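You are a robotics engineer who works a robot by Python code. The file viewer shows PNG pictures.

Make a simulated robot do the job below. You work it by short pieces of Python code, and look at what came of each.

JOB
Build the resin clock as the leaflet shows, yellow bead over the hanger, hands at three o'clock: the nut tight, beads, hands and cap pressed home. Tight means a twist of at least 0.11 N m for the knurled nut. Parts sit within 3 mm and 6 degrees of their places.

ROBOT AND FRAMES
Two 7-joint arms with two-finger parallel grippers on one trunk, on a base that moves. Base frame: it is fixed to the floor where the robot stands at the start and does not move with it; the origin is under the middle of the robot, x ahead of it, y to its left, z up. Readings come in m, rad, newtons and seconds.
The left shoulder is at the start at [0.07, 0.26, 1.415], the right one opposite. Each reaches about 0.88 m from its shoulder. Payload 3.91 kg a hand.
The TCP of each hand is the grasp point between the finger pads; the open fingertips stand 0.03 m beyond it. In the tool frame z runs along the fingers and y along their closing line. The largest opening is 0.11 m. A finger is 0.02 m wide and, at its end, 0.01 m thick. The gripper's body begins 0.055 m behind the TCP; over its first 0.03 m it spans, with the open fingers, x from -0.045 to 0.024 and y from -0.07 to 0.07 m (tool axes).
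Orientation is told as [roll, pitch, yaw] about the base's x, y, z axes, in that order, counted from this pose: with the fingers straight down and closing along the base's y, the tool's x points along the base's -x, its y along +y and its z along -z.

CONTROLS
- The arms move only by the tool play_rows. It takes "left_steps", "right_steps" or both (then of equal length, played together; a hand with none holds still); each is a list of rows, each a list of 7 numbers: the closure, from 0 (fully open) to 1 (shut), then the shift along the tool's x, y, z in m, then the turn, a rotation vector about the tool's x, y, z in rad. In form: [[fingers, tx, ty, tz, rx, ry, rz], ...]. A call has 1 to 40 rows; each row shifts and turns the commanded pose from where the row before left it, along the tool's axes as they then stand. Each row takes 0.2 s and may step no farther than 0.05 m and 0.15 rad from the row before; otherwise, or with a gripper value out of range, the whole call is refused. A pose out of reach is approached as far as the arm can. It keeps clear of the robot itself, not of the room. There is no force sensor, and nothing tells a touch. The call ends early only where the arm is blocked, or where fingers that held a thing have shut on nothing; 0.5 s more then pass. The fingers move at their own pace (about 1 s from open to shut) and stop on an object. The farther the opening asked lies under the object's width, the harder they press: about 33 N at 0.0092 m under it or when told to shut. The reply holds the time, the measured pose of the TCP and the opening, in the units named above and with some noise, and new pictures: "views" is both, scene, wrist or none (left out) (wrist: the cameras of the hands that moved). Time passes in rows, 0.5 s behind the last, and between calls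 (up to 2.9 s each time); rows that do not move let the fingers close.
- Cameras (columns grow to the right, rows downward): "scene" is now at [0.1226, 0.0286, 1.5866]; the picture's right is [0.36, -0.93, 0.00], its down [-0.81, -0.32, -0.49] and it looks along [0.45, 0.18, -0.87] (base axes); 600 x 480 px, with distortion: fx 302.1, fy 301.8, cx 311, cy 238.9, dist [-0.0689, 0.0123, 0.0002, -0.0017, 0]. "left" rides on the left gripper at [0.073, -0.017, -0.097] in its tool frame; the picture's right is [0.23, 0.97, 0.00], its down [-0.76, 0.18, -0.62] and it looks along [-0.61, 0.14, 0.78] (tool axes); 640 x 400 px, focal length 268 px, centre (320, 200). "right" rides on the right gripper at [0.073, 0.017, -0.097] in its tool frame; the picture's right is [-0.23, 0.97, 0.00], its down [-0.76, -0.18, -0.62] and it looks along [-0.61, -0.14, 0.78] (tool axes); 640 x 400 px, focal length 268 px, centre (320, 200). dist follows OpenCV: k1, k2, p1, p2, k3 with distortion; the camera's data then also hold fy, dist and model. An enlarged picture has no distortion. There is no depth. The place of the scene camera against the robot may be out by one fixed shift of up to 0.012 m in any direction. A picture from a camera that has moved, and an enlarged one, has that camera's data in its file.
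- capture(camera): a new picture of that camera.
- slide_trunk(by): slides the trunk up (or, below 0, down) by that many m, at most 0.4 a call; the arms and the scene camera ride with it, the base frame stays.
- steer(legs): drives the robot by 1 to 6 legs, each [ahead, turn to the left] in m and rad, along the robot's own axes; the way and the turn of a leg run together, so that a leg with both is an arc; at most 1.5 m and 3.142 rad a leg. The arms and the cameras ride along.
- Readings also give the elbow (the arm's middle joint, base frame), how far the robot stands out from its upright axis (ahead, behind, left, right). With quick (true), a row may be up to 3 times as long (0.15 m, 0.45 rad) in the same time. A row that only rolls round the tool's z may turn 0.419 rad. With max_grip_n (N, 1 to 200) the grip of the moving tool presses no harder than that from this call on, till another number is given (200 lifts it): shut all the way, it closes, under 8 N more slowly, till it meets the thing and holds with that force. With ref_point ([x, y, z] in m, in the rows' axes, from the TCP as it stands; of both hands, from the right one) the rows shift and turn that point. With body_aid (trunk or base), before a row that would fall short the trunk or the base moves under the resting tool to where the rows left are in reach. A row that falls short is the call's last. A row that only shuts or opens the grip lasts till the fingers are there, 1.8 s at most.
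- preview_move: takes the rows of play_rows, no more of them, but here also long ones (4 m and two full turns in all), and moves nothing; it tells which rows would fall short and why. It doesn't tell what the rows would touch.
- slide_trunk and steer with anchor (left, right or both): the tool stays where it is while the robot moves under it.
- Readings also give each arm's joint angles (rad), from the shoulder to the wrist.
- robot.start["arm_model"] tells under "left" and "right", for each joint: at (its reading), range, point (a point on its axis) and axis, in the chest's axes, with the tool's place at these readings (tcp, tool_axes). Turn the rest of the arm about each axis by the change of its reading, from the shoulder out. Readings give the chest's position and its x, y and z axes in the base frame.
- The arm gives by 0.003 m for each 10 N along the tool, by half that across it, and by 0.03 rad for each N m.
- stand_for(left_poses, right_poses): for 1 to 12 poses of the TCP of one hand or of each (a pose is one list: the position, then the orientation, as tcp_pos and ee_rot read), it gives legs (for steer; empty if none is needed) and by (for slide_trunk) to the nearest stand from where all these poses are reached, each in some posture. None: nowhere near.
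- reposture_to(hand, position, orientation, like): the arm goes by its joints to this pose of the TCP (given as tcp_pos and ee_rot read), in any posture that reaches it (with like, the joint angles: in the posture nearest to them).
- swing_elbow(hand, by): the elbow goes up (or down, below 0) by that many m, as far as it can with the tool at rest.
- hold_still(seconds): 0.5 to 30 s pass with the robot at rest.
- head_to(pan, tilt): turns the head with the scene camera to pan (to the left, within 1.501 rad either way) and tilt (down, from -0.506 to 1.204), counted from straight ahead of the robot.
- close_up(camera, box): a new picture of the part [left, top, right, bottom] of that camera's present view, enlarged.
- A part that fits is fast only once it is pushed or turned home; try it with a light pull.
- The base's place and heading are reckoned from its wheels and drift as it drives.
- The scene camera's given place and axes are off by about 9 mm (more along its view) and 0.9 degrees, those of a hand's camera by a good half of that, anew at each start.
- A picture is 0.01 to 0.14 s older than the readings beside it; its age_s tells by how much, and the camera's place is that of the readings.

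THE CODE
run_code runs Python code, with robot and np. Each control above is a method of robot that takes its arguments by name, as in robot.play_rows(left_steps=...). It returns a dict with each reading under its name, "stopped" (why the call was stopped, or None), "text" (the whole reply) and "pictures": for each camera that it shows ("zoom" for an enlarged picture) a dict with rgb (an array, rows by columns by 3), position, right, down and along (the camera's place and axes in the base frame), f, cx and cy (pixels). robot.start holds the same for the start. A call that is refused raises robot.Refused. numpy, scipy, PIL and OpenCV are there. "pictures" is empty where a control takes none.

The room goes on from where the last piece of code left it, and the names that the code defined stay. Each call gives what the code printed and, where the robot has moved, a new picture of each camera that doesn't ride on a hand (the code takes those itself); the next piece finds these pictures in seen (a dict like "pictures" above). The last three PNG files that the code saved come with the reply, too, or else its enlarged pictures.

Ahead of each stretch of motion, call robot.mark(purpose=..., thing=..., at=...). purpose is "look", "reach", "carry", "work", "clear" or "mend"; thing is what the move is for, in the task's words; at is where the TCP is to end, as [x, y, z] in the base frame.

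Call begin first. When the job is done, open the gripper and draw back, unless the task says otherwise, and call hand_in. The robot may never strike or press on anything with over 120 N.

Request:
begin()

```text
The code runs in /workdir/runs/start0.
time_s: 0.0
left_tcp_pos: [0.4217, 0.4743, 0.9961]
left_ee_rot: [0.0, 0.0, 0.001]
left_width: 0.1101
left_joint angles: [0.827, 1.114, -1.052, 1.721, -1.447, -0.325, 2.073]
left_elbow: [0.2209, 0.5865, 1.2978]
right_tcp_pos: [0.3864, -0.0162, 0.9562]
right_ee_rot: [0.001, 0.0, 0.001]
right_width: 0.1099
right_joint angles: [0.162, -0.11, -0.668, 1.787, 0.04, -1.983, 0.641]
right_elbow: [0.1523, -0.1989, 1.0493]
trunk travel left (down, up): [-0.925, 0.015]
robot x, y, heading: [-0.0045, -0.0015, 0.004]
stands out: [0.49, 0.284, 0.665, 0.323]
chest position: [0.0003, 0.0001, 1.4155]
chest axes: [[1.0, 0.0, -0.0001], [0.0, 1.0, -0.0002], [0.0001, 0.0002, 1.0]]
head pan, tilt: [0.372, 1.063]
at 0 s; pictures: scene
```

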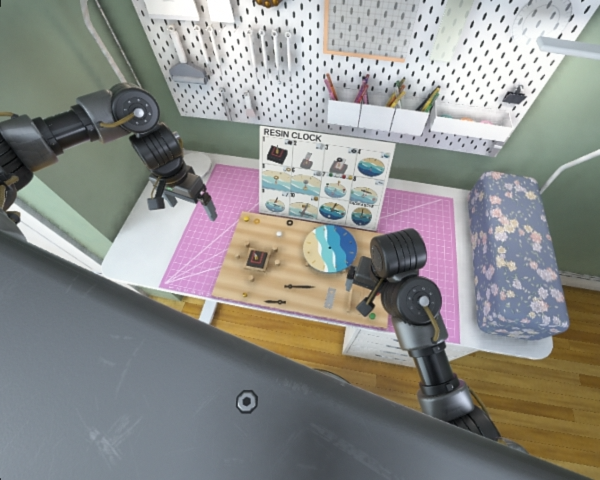

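```python
from PIL import Image
import json
def save(p,name,scale=1):
    im=Image.fromarray(np.asarray(p['rgb']).astype(np.uint8))
    if scale!=1: im=im.resize((int(im.width*scale),int(im.height*scale)),Image.LANCZOS)
    im.save(name)
r=robot.close_up(camera='scene',box=[250,120,400,235])
z=r['pictures']['zoom']; print(z['rgb'].shape, {k:v for k,v in z.items() if k!='rgb'}); save(z,'a.png')
r=robot.close_up(camera='scene',box=[205,200,400,340]); save(r['pictures']['zoom'],'b.png')
print(r['text'])
print(robot.start.keys())
print(robot.start['arm_model'])
```

```text
(479, 600, 3) {'position': array([0.1226, 0.0286, 1.5866]), 'right': array([ 3.635e-01, -9.316e-01,  2.000e-04]), 'down': array([-0.8137, -0.3176, -0.4869]), 'along': array([ 0.4536,  0.1768, -0.8735]), 'f': 1189.1, 'cx': 242.7, 'cy': 485.4, 'age_s': 0.048}
3.03 times; it has an f, cx and cy of its own
dict_keys(['stopped', 'text', 'time_s', 'left_tcp_pos', 'left_ee_rot', 'left_width', 'left_joint angles', 'left_elbow', 'right_tcp_pos', 'right_ee_rot', 'right_width', 'right_joint angles', 'right_elbow', 'trunk travel left (down, up)', 'robot x, y, heading', 'stands out', 'chest position', 'chest axes', 'head pan, tilt', 'pictures', 'arm_model'])
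{'left': {'at': [0.82659, 1.11369, -1.05208, 1.7202, -1.4474, -0.32533, 2.0738], 'range': [[-1.15192, 2.96706], [-0.40143, 2.56563], [-2.56563, 2.56563], [0.03491, 2.51327], [-1.46608, 1.46608], [-2.00713, 2.00713], [-3.00197, 3.00197]], 'point': [[0.0698, 0.1874, 0.0001], [0.0698, 0.2598, 0.0001], [0.1067, 0.3617, -0.0338], [0.2209, 0.5875, -0.118], [0.4325, 0.4943, -0.155], [0.4205, 0.4726, -0.2284], [0.4205, 0.4726, -0.2834]], 'axis': [[0.0, -1.0, -0.0002], [0.6773, -0.0002, 0.7357], [-0.3248, -0.8974, 0.2987], [-0.2608, -0.2186, -0.9403], [-0.4565, -0.8303, 0.3197], [-0.8763, 0.4818, 0.0001], [0.0002, 0.0, 1.0]], 'slides': [False, False, False, False, False, False, False], 'tcp': [0.4205, 0.4726, -0.4184], 'tool_axes': [[-1.0, -0.0003, 0.0002], [-0.0003, 1.0, 0.0], [-0.0002, 0.0, -1.0]]}, 'right': {'at': [0.16232, -0.10926, -0.66864, 1.78757, 0.03944, -1.98252, 0.64001], 'range': [[-1.15192, 2.96706], [-0.40143, 2.56563], [-2.56563, 2.56563], [0.03491, 2.51327], [-1.46608, 1.46608], [-2.00713, 2.00713], [-3.00197, 3.00197]], 'point': [[0.0698, -0.1881, 0.0], [0.0698, -0.2605, 0.0], [0.0881, -0.2481, -0.1113], [0.1544, -0.2, -0.3651], [0.3293, -0.0584, -0.3007], [0.3863, -0.016, -0.2696], [0.3863, -0.016, -0.3246]], 'axis': [[0.0, -1.0, -0.0002], [-0.9868, 0.0, -0.1618], [0.1608, 0.1093, -0.9809], [0.6256, -0.7799, 0.0157], [0.3212, 0.2393, -0.9163], [0.5971, -0.8022, -0.0001], [0.0001, 0.0003, -1.0]], 'slides': [False, False, False, False, False, False, False], 'tcp': [0.3863, -0.0159, -0.4596], 'tool_axes': [[-1.0, 0.0001, -0.0001], [0.0001, 1.0, 0.0003], [0.0001, 0.0003, -1.0]]}}
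at 0 s; pictures: a.png, b.png
```

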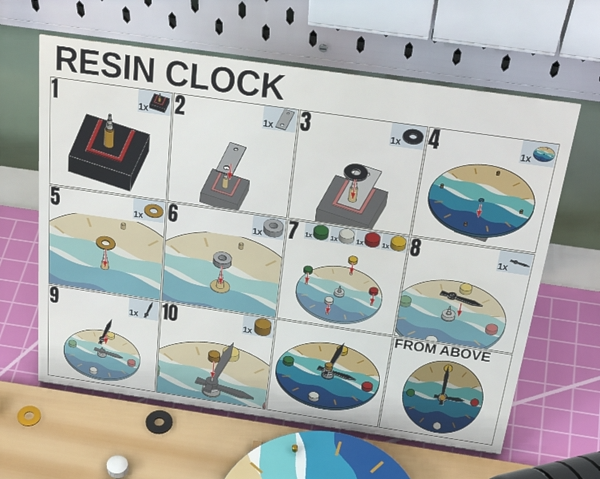

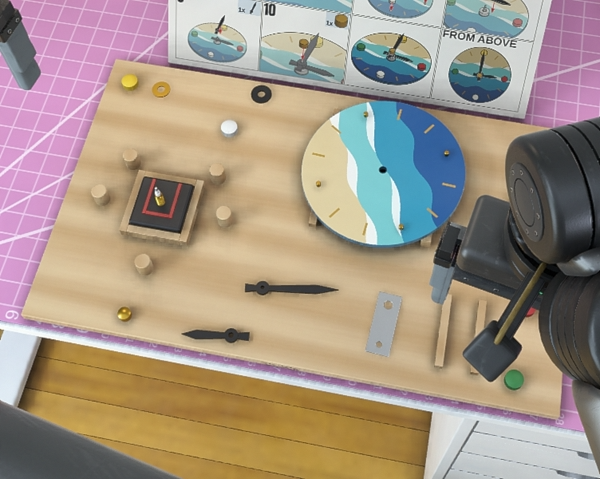

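```python
def zoom(box,name=None,cam='scene'):
    r=robot.close_up(camera=cam,box=box); z=r['pictures']['zoom']
    if name: save(z,name)
    return z
def mosaic(zs,name,cols=2):
    ims=[np.asarray(z['rgb']) if isinstance(z,dict) else z for z in zs]
    H=max(i.shape[0] for i in ims);W=max(i.shape[1] for i in ims)
    rows=(len(ims)+cols-1)//cols
    M=np.zeros((H*rows,W*cols,3),np.uint8)
    for k,i in enumerate(ims):
        M[(k//cols)*H:(k//cols)*H+i.shape[0],(k%cols)*W:(k%cols)*W+i.shape[1]]=i
    Image.fromarray(M).save(name)
zs=[zoom([258+dx,135+dy,258+dx+50,135+dy+40]) for dx,dy in [(0,0),(32,3),(62,8),(92,12)]]
mosaic(zs,'a.png')
zs=[zoom([258+dx,135+dy,258+dx+50,135+dy+40]) for dx,dy in [(-2,25),(28,30),(55,33),(85,38)]]
mosaic(zs,'b.png')
zs=[zoom([258+dx,135+dy,258+dx+50,135+dy+40]) for dx,dy in [(-4,48),(22,52),(50,56),(80,58)]]
mosaic(zs,'c.png')
```

```text
at 0 s; pictures: a.png, b.png, c.png
```

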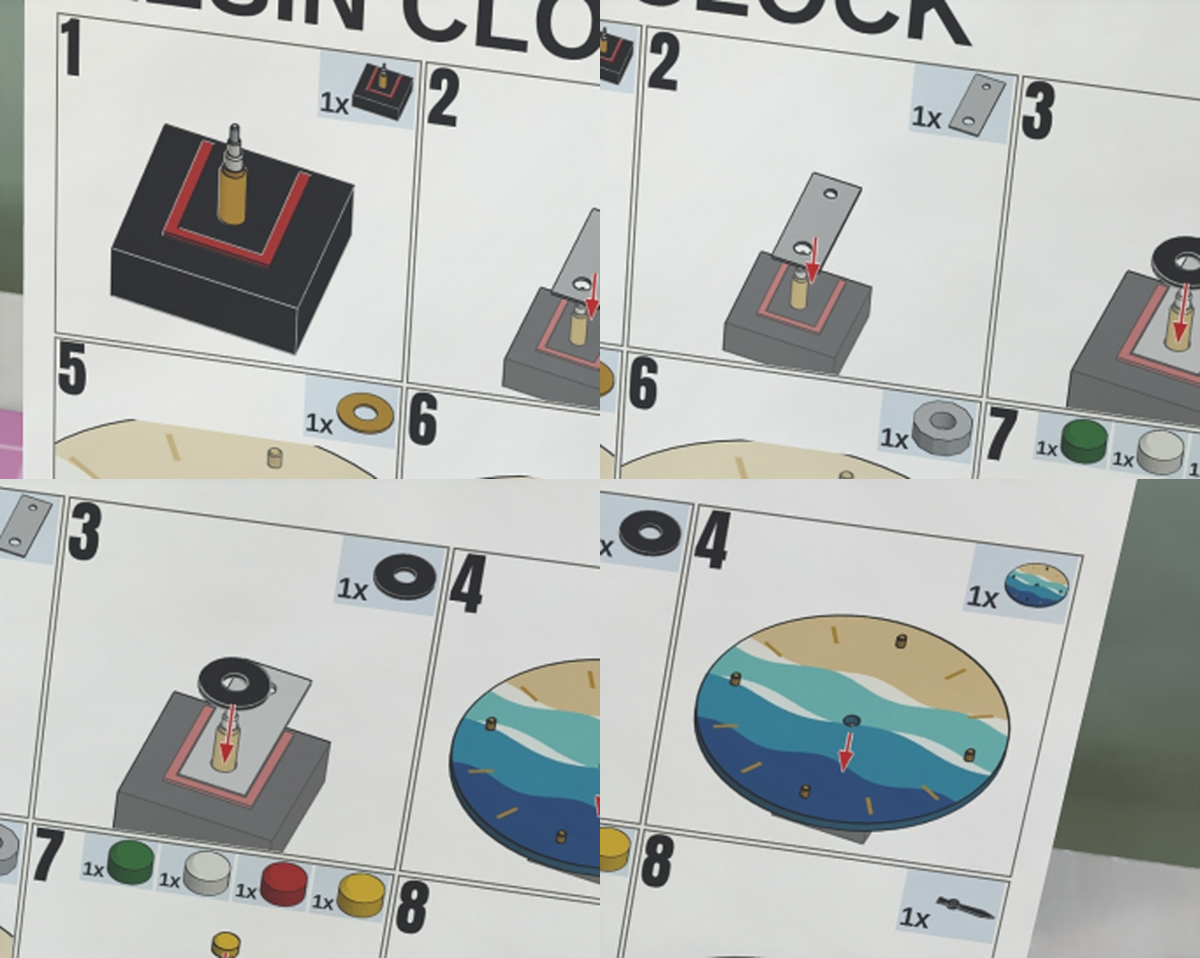

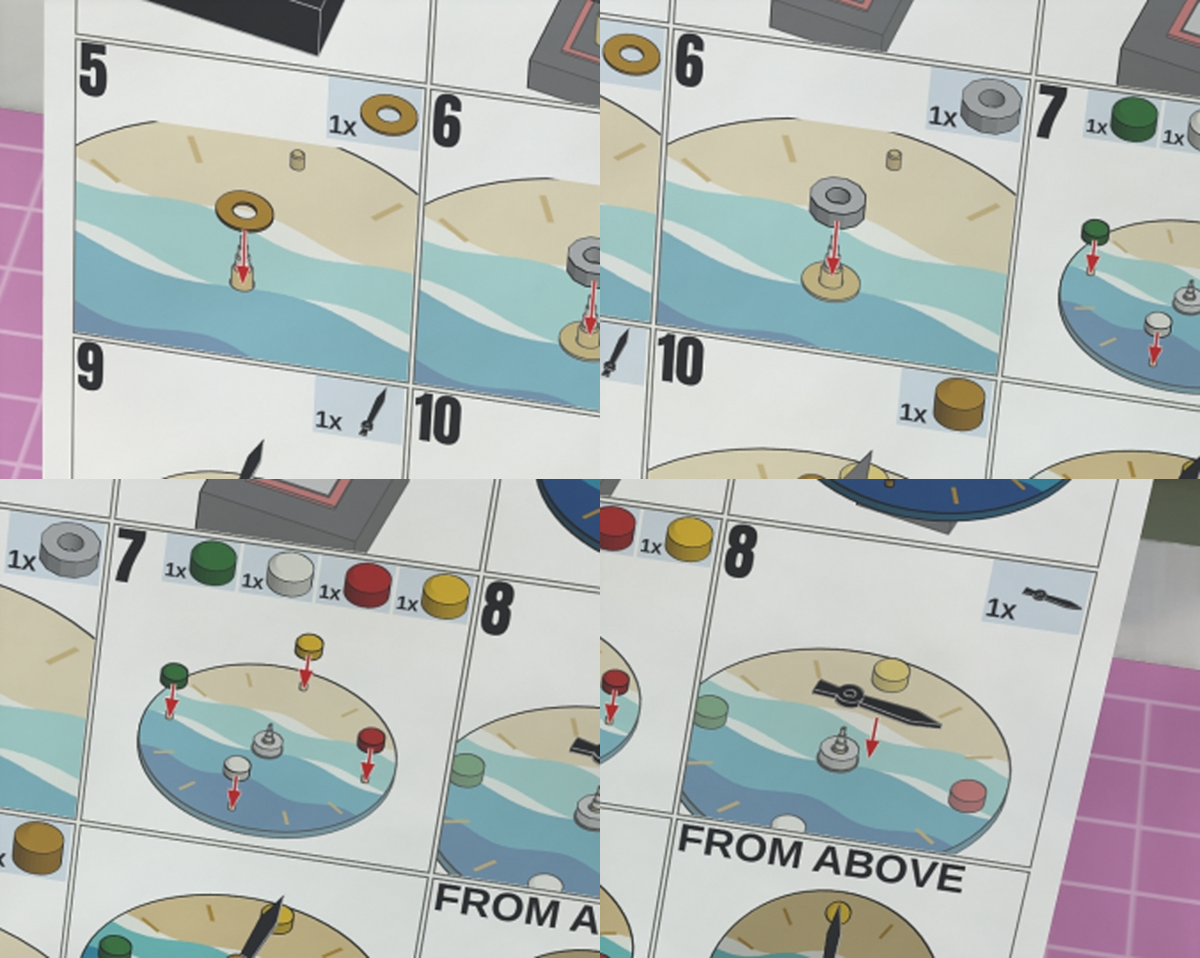

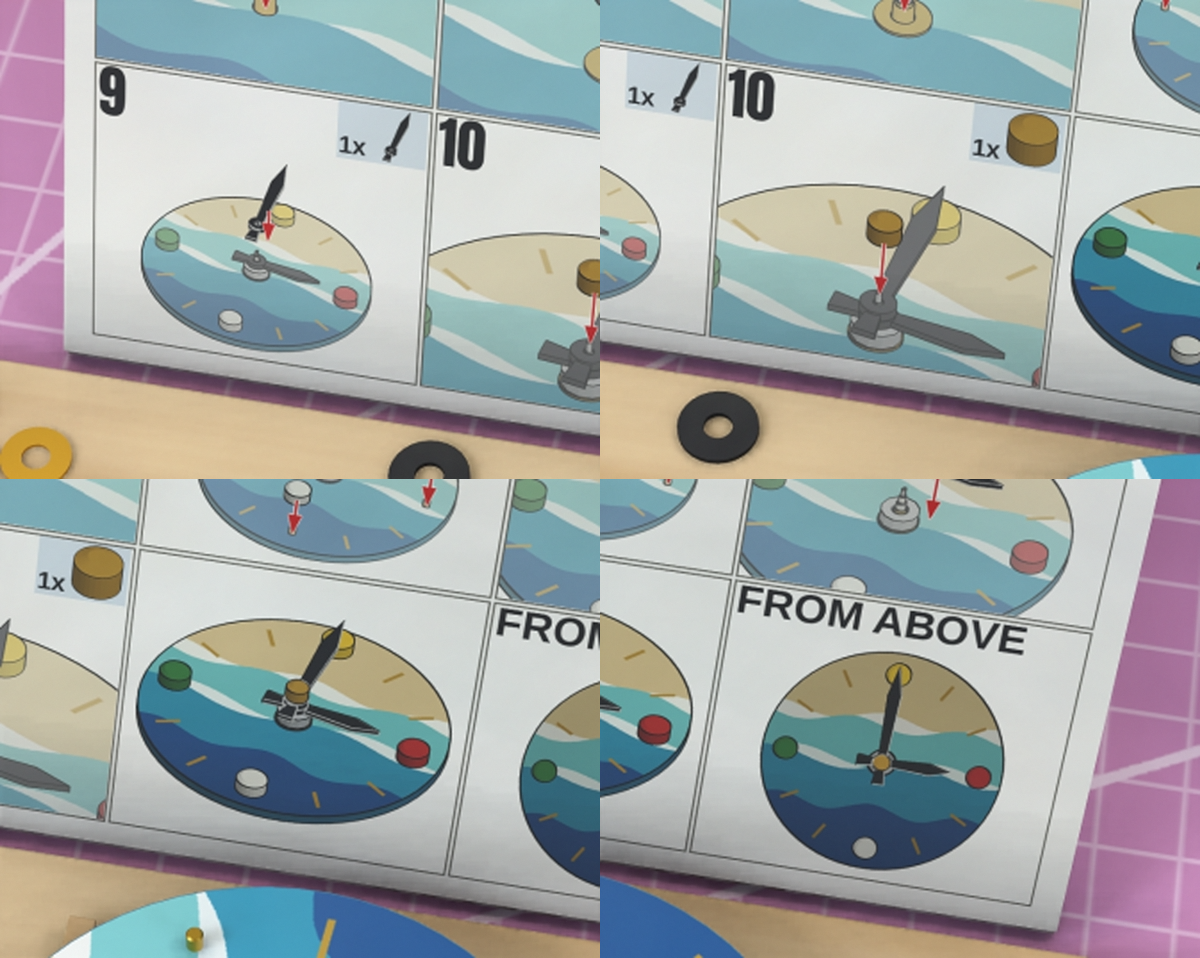

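```python
zs=[zoom([x,y,x+50,y+40]) for x,y in [(232,238),(232,205),(275,270),(310,275)]]
mosaic(zs,'a.png')
zs=[zoom([x,y,x+70,y+56]) for x,y in [(295,220),(335,270),(230,265),(265,205)]]
mosaic(zs,'b.png')
L=robot.capture(camera='left')['pictures']['left'];R=robot.capture(camera='right')['pictures']['right']
mosaic([L,R],'c.png',1)
print({k:v for k,v in L.items() if k!='rgb'});print({k:v for k,v in R.items() if k!='rgb'})
print({k:v for k,v in robot.start['pictures']['scene'].items() if k!='rgb'})
```

```text
{'position': array([0.348 , 0.454 , 1.0935]), 'right': array([-2.286e-01,  9.736e-01, -2.000e-04]), 'down': array([0.7627, 0.1792, 0.6215]), 'along': array([ 0.605 ,  0.1419, -0.7834]), 'f': 268.5, 'cx': 320.0, 'cy': 200.0, 'age_s': 0.025}
{'position': array([0.3125, 0.0018, 1.0546]), 'right': array([0.226 , 0.9741, 0.001 ]), 'down': array([ 0.7627, -0.1775,  0.6219]), 'along': array([ 0.6061, -0.1398, -0.783 ]), 'f': 268.5, 'cx': 320.0, 'cy': 200.0, 'age_s': 0.044}
{'position': array([0.1226, 0.0286, 1.5866]), 'right': array([ 3.635e-01, -9.316e-01,  2.000e-04]), 'down': array([-0.8137, -0.3176, -0.4869]), 'along': array([ 0.4536,  0.1768, -0.8735]), 'f': 302.1, 'cx': 311.0, 'cy': 238.9, 'fy': 301.8, 'dist': array([-0.0689,  0.0123,  0.0002, -0.0017,  0.    ]), 'model': 'radial', 'age_s': 0.048}
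at 0 s; pictures: a.png, b.png, c.png
```

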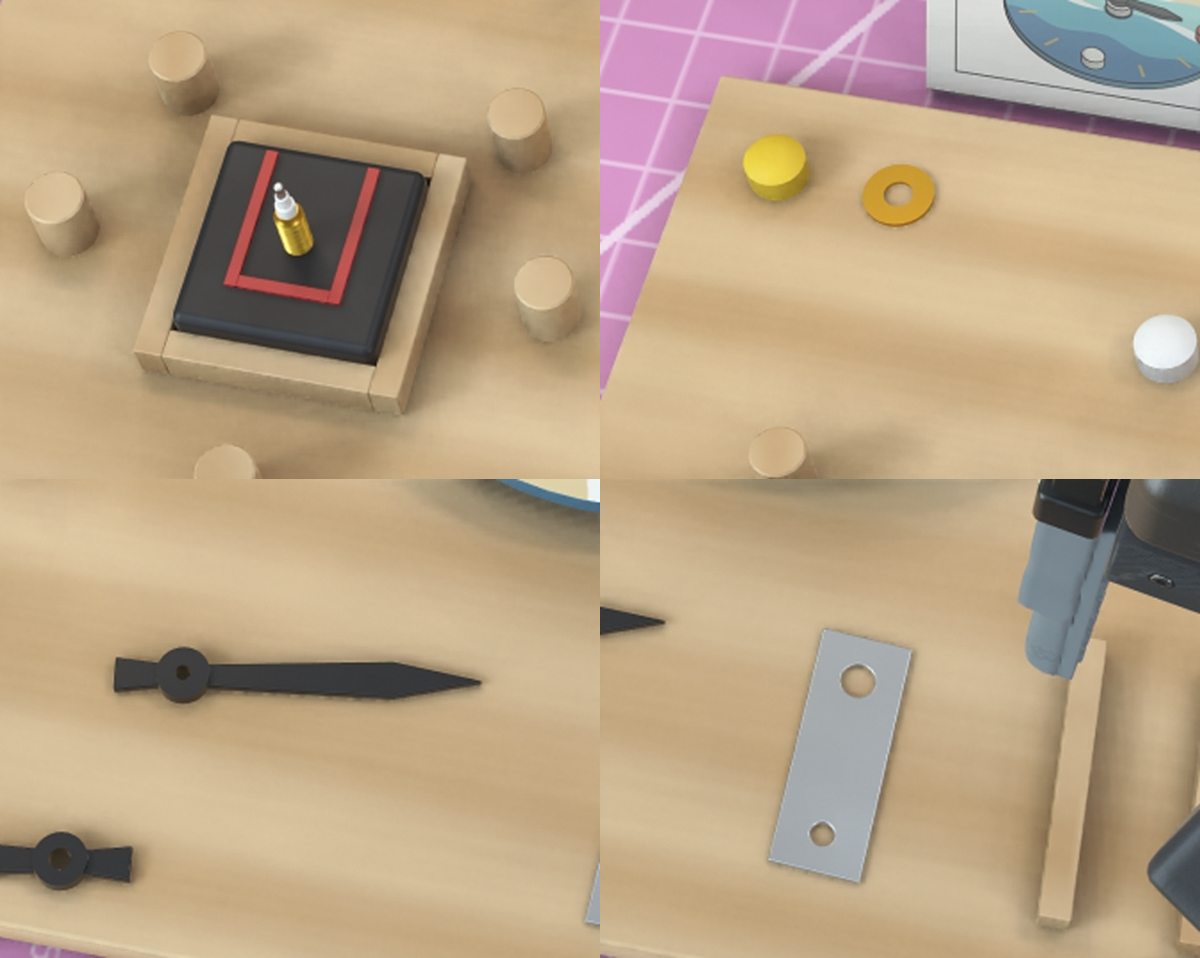

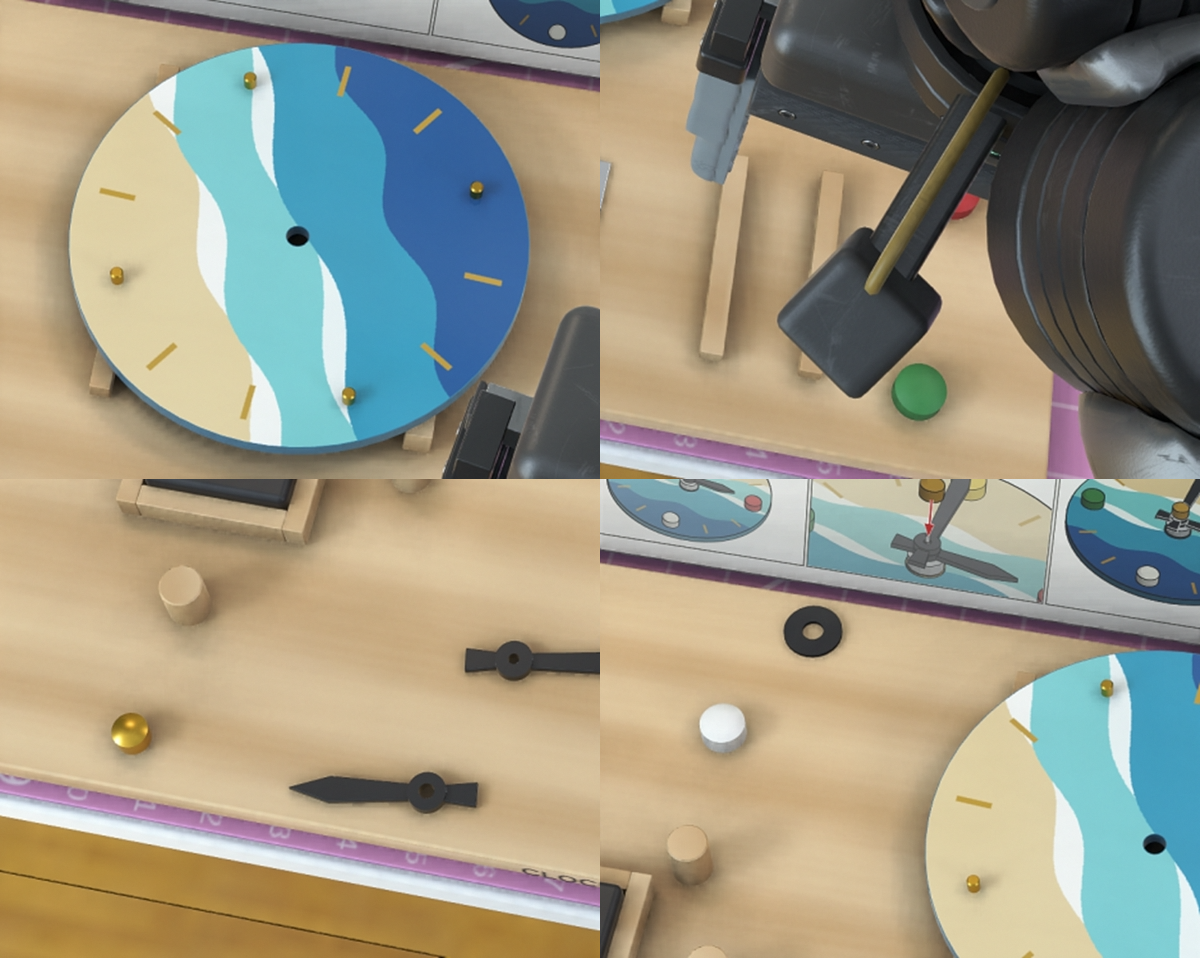

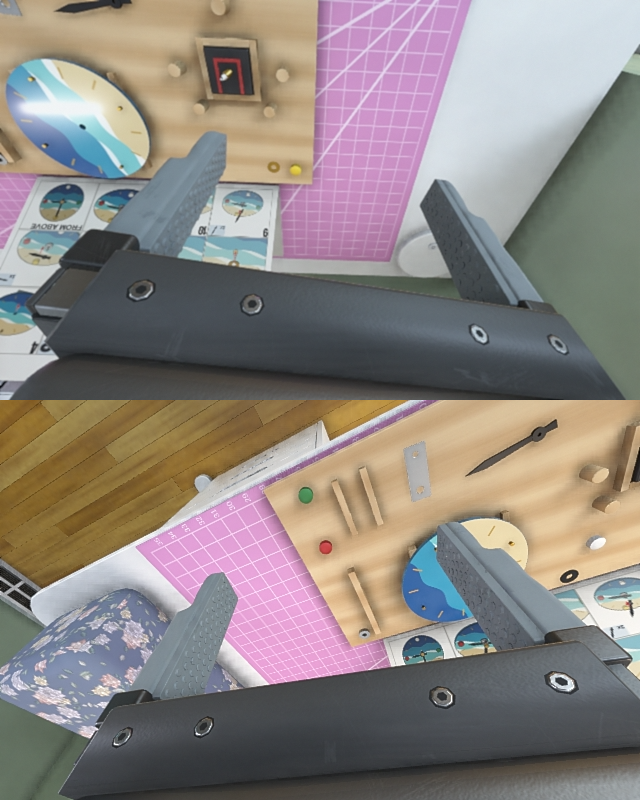

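```python
zs=[zoom([x,y,x+160,y+100],cam='left') for x,y in [(150,20),(0,0),(0,80),(190,120)]]
mosaic(zs,'a.png')
zs=[zoom([x,y,x+160,y+100],cam='right') for x,y in [(270,50),(300,160),(400,10),(480,100)]]
mosaic(zs,'b.png')
```

```text
at 0 s; pictures: a.png, b.png
```

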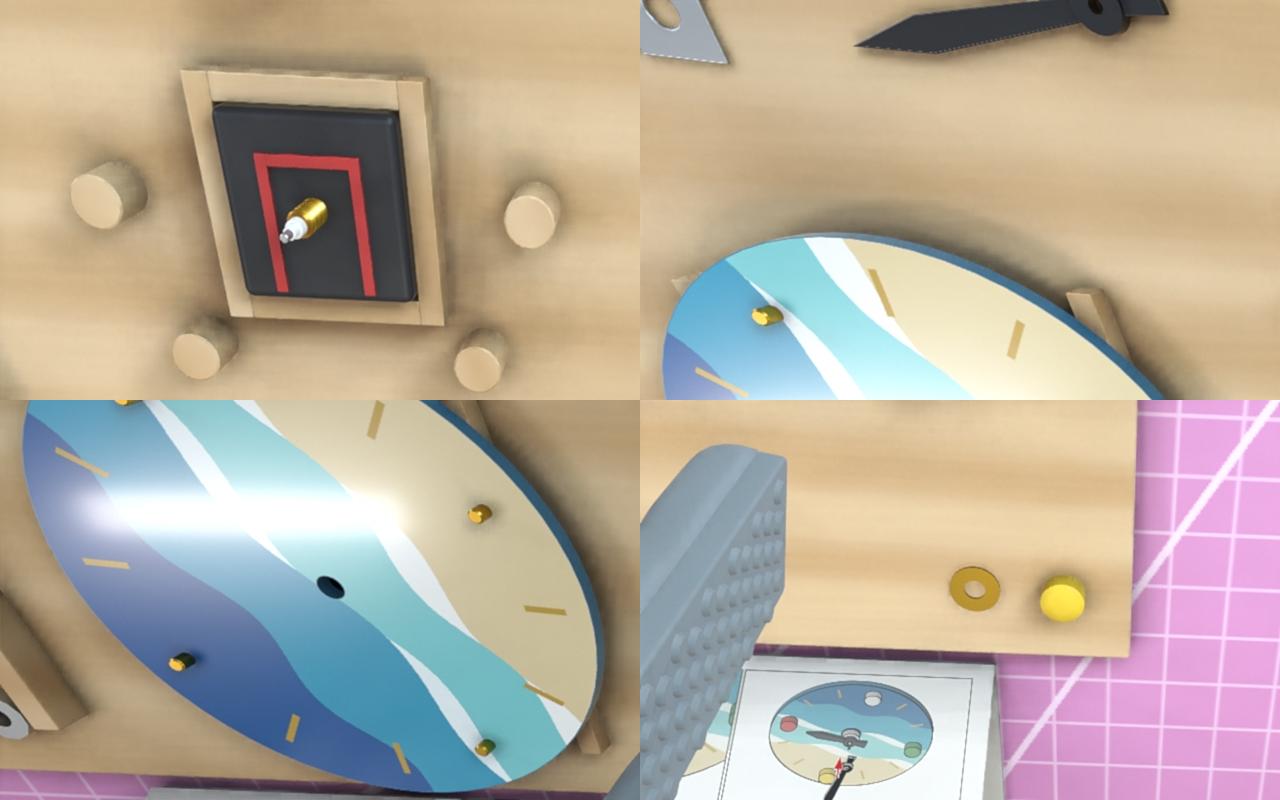

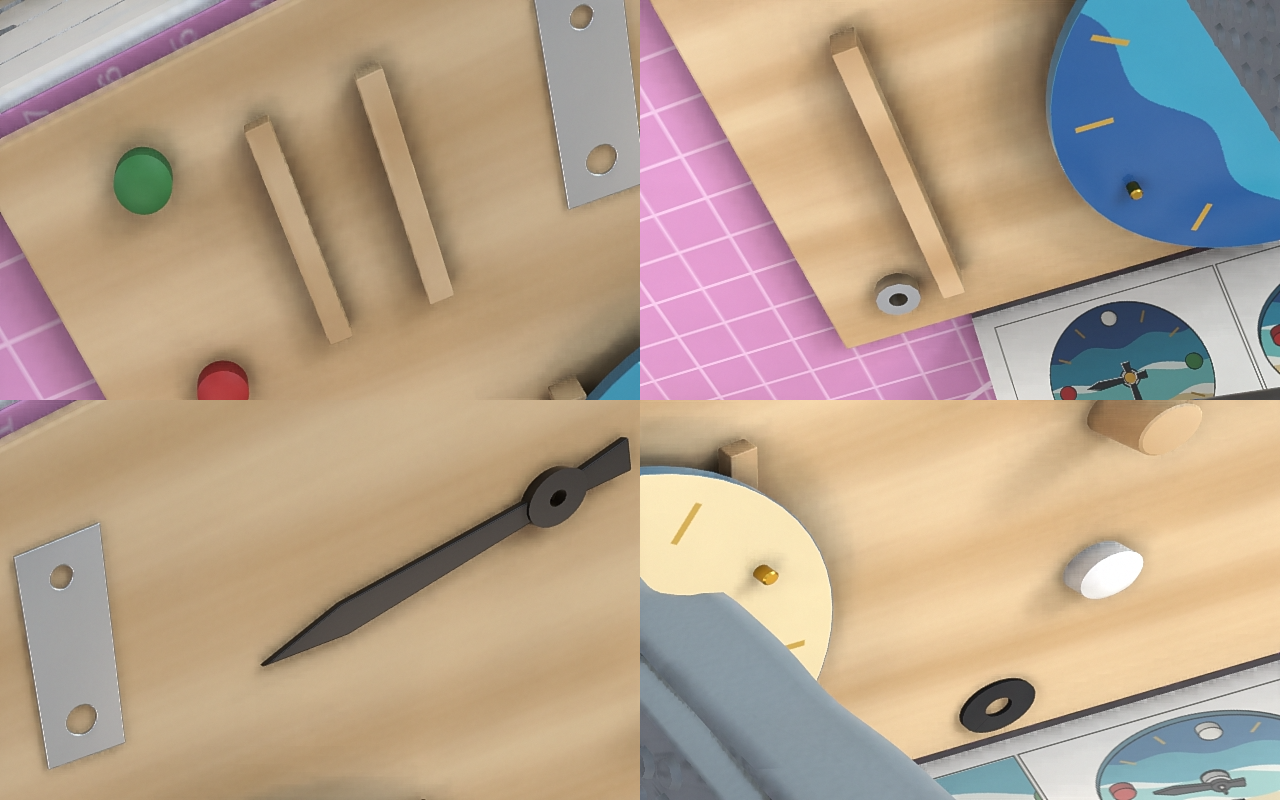

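```python
import cv2, pickle
from scipy.spatial.transform import Rotation as Rot
from scipy.optimize import least_squares
np.set_printoptions(precision=4,suppress=True,linewidth=160)
def Rc(p): return np.array([p['right'],p['down'],p['along']]).T
def big(cam,box,S=6,verbose=False):
    # stitched undistorted enlargement: ideal pinhole with f=S*f0
    W,H=(600,480) if cam=='scene' else (640,400)
    w,h=W/S,H/S
    nx=max(1,int(np.ceil((box[2]-box[0]-w)/(w*0.85)))+1); ny=max(1,int(np.ceil((box[3]-box[1]-h)/(h*0.85)))+1)
    zs=[]
    for y in np.linspace(box[1],max(box[1],box[3]-h),ny):
        for x in np.linspace(box[0],max(box[0],box[2]-w),nx):
            x0=min(max(0,x),W-w);y0=min(max(0,y),H-h)
            zs.append(zoom([int(x0),int(y0),int(np.ceil(int(x0)+w)),int(np.ceil(int(y0)+h))],cam=cam))
    f=(302.1 if cam=='scene' else 268.5)*S
    ex=np.array([[-z['cx']/z['f'],-z['cy']/z['f'],(z['rgb'].shape[1]-z['cx'])/z['f'],(z['rgb'].shape[0]-z['cy'])/z['f']] for z in zs])
    cx=-ex[:,0].min()*f; cy=-ex[:,1].min()*f
    Wb=int(ex[:,2].max()*f+cx);Hb=int(ex[:,3].max()*f+cy)
    M=np.zeros((Hb,Wb,3),np.uint8)
    for z in zs:
        s=f/z['f']; A=np.array([[s,0,cx-s*z['cx']],[0,s,cy-s*z['cy']]])
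        im=cv2.warpAffine(np.asarray(z['rgb']).astype(np.uint8),A,(Wb,Hb),flags=cv2.INTER_CUBIC)
        m=cv2.warpAffine(np.ones(z['rgb'].shape[:2],np.uint8),A,(Wb,Hb),flags=cv2.INTER_NEAREST)
        m=cv2.erode(m,np.ones((5,5),np.uint8))>0
        M[m]=im[m]
    out=dict(rgb=M,f=f,cx=cx,cy=cy,cam=cam)
    for k in ['position','right','down','along']: out[k]=np.mean([z[k] for z in zs],0)
    if verbose: print(len(zs),np.std([z['position'] for z in zs],0),np.std([z['along'] for z in zs],0),[(z['f'],z['cx'],z['cy']) for z in zs[:3]])
    return out
S0=big('scene',[205,200,400,340],verbose=True)
L0=big('left',[0,0,330,200],verbose=True)
R0=big('right',[250,0,640,260],verbose=True)
save(S0,'a.png');save(L0,'b.png');save(R0,'c.png')
for p in (S0,L0,R0): print(p['rgb'].shape,p['f'],p['cx'],p['cy'],p['position'])
print(robot.capture(camera='left').keys())
```

```text
6 [0. 0. 0.] [0. 0. 0.] [(1790.6, 634.3, 232.6), (1800.6, 353.6, 232.8), (1790.6, 66.4, 232.6)]
16 [0. 0. 0.] [0. 0. 0.] [(1603.2, 1910.4, 1194.0), (1603.2, 1469.3, 1194.0), (1603.2, 1027.5, 1194.0)]
25 [0. 0. 0.] [0. 0. 0.] [(1603.2, 418.5, 1194.0), (1603.2, 0.6, 1194.0), (1603.2, -423.3, 1194.0)]
(851, 1191, 3) 1812.6000000000001 646.3796146044625 235.45781302356755 [0.1226 0.0286 1.5866]
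(1199, 1980, 3) 1611.0 1919.6946107784431 1199.8091317365268 [0.348  0.454  1.0935]
(1559, 2340, 3) 1611.0 420.53611526946105 1199.8091317365268 [0.3125 0.0018 1.0546]
dict_keys(['stopped', 'text', 'taken', 'pictures'])
at 0 s; pictures: a.png, b.png
```

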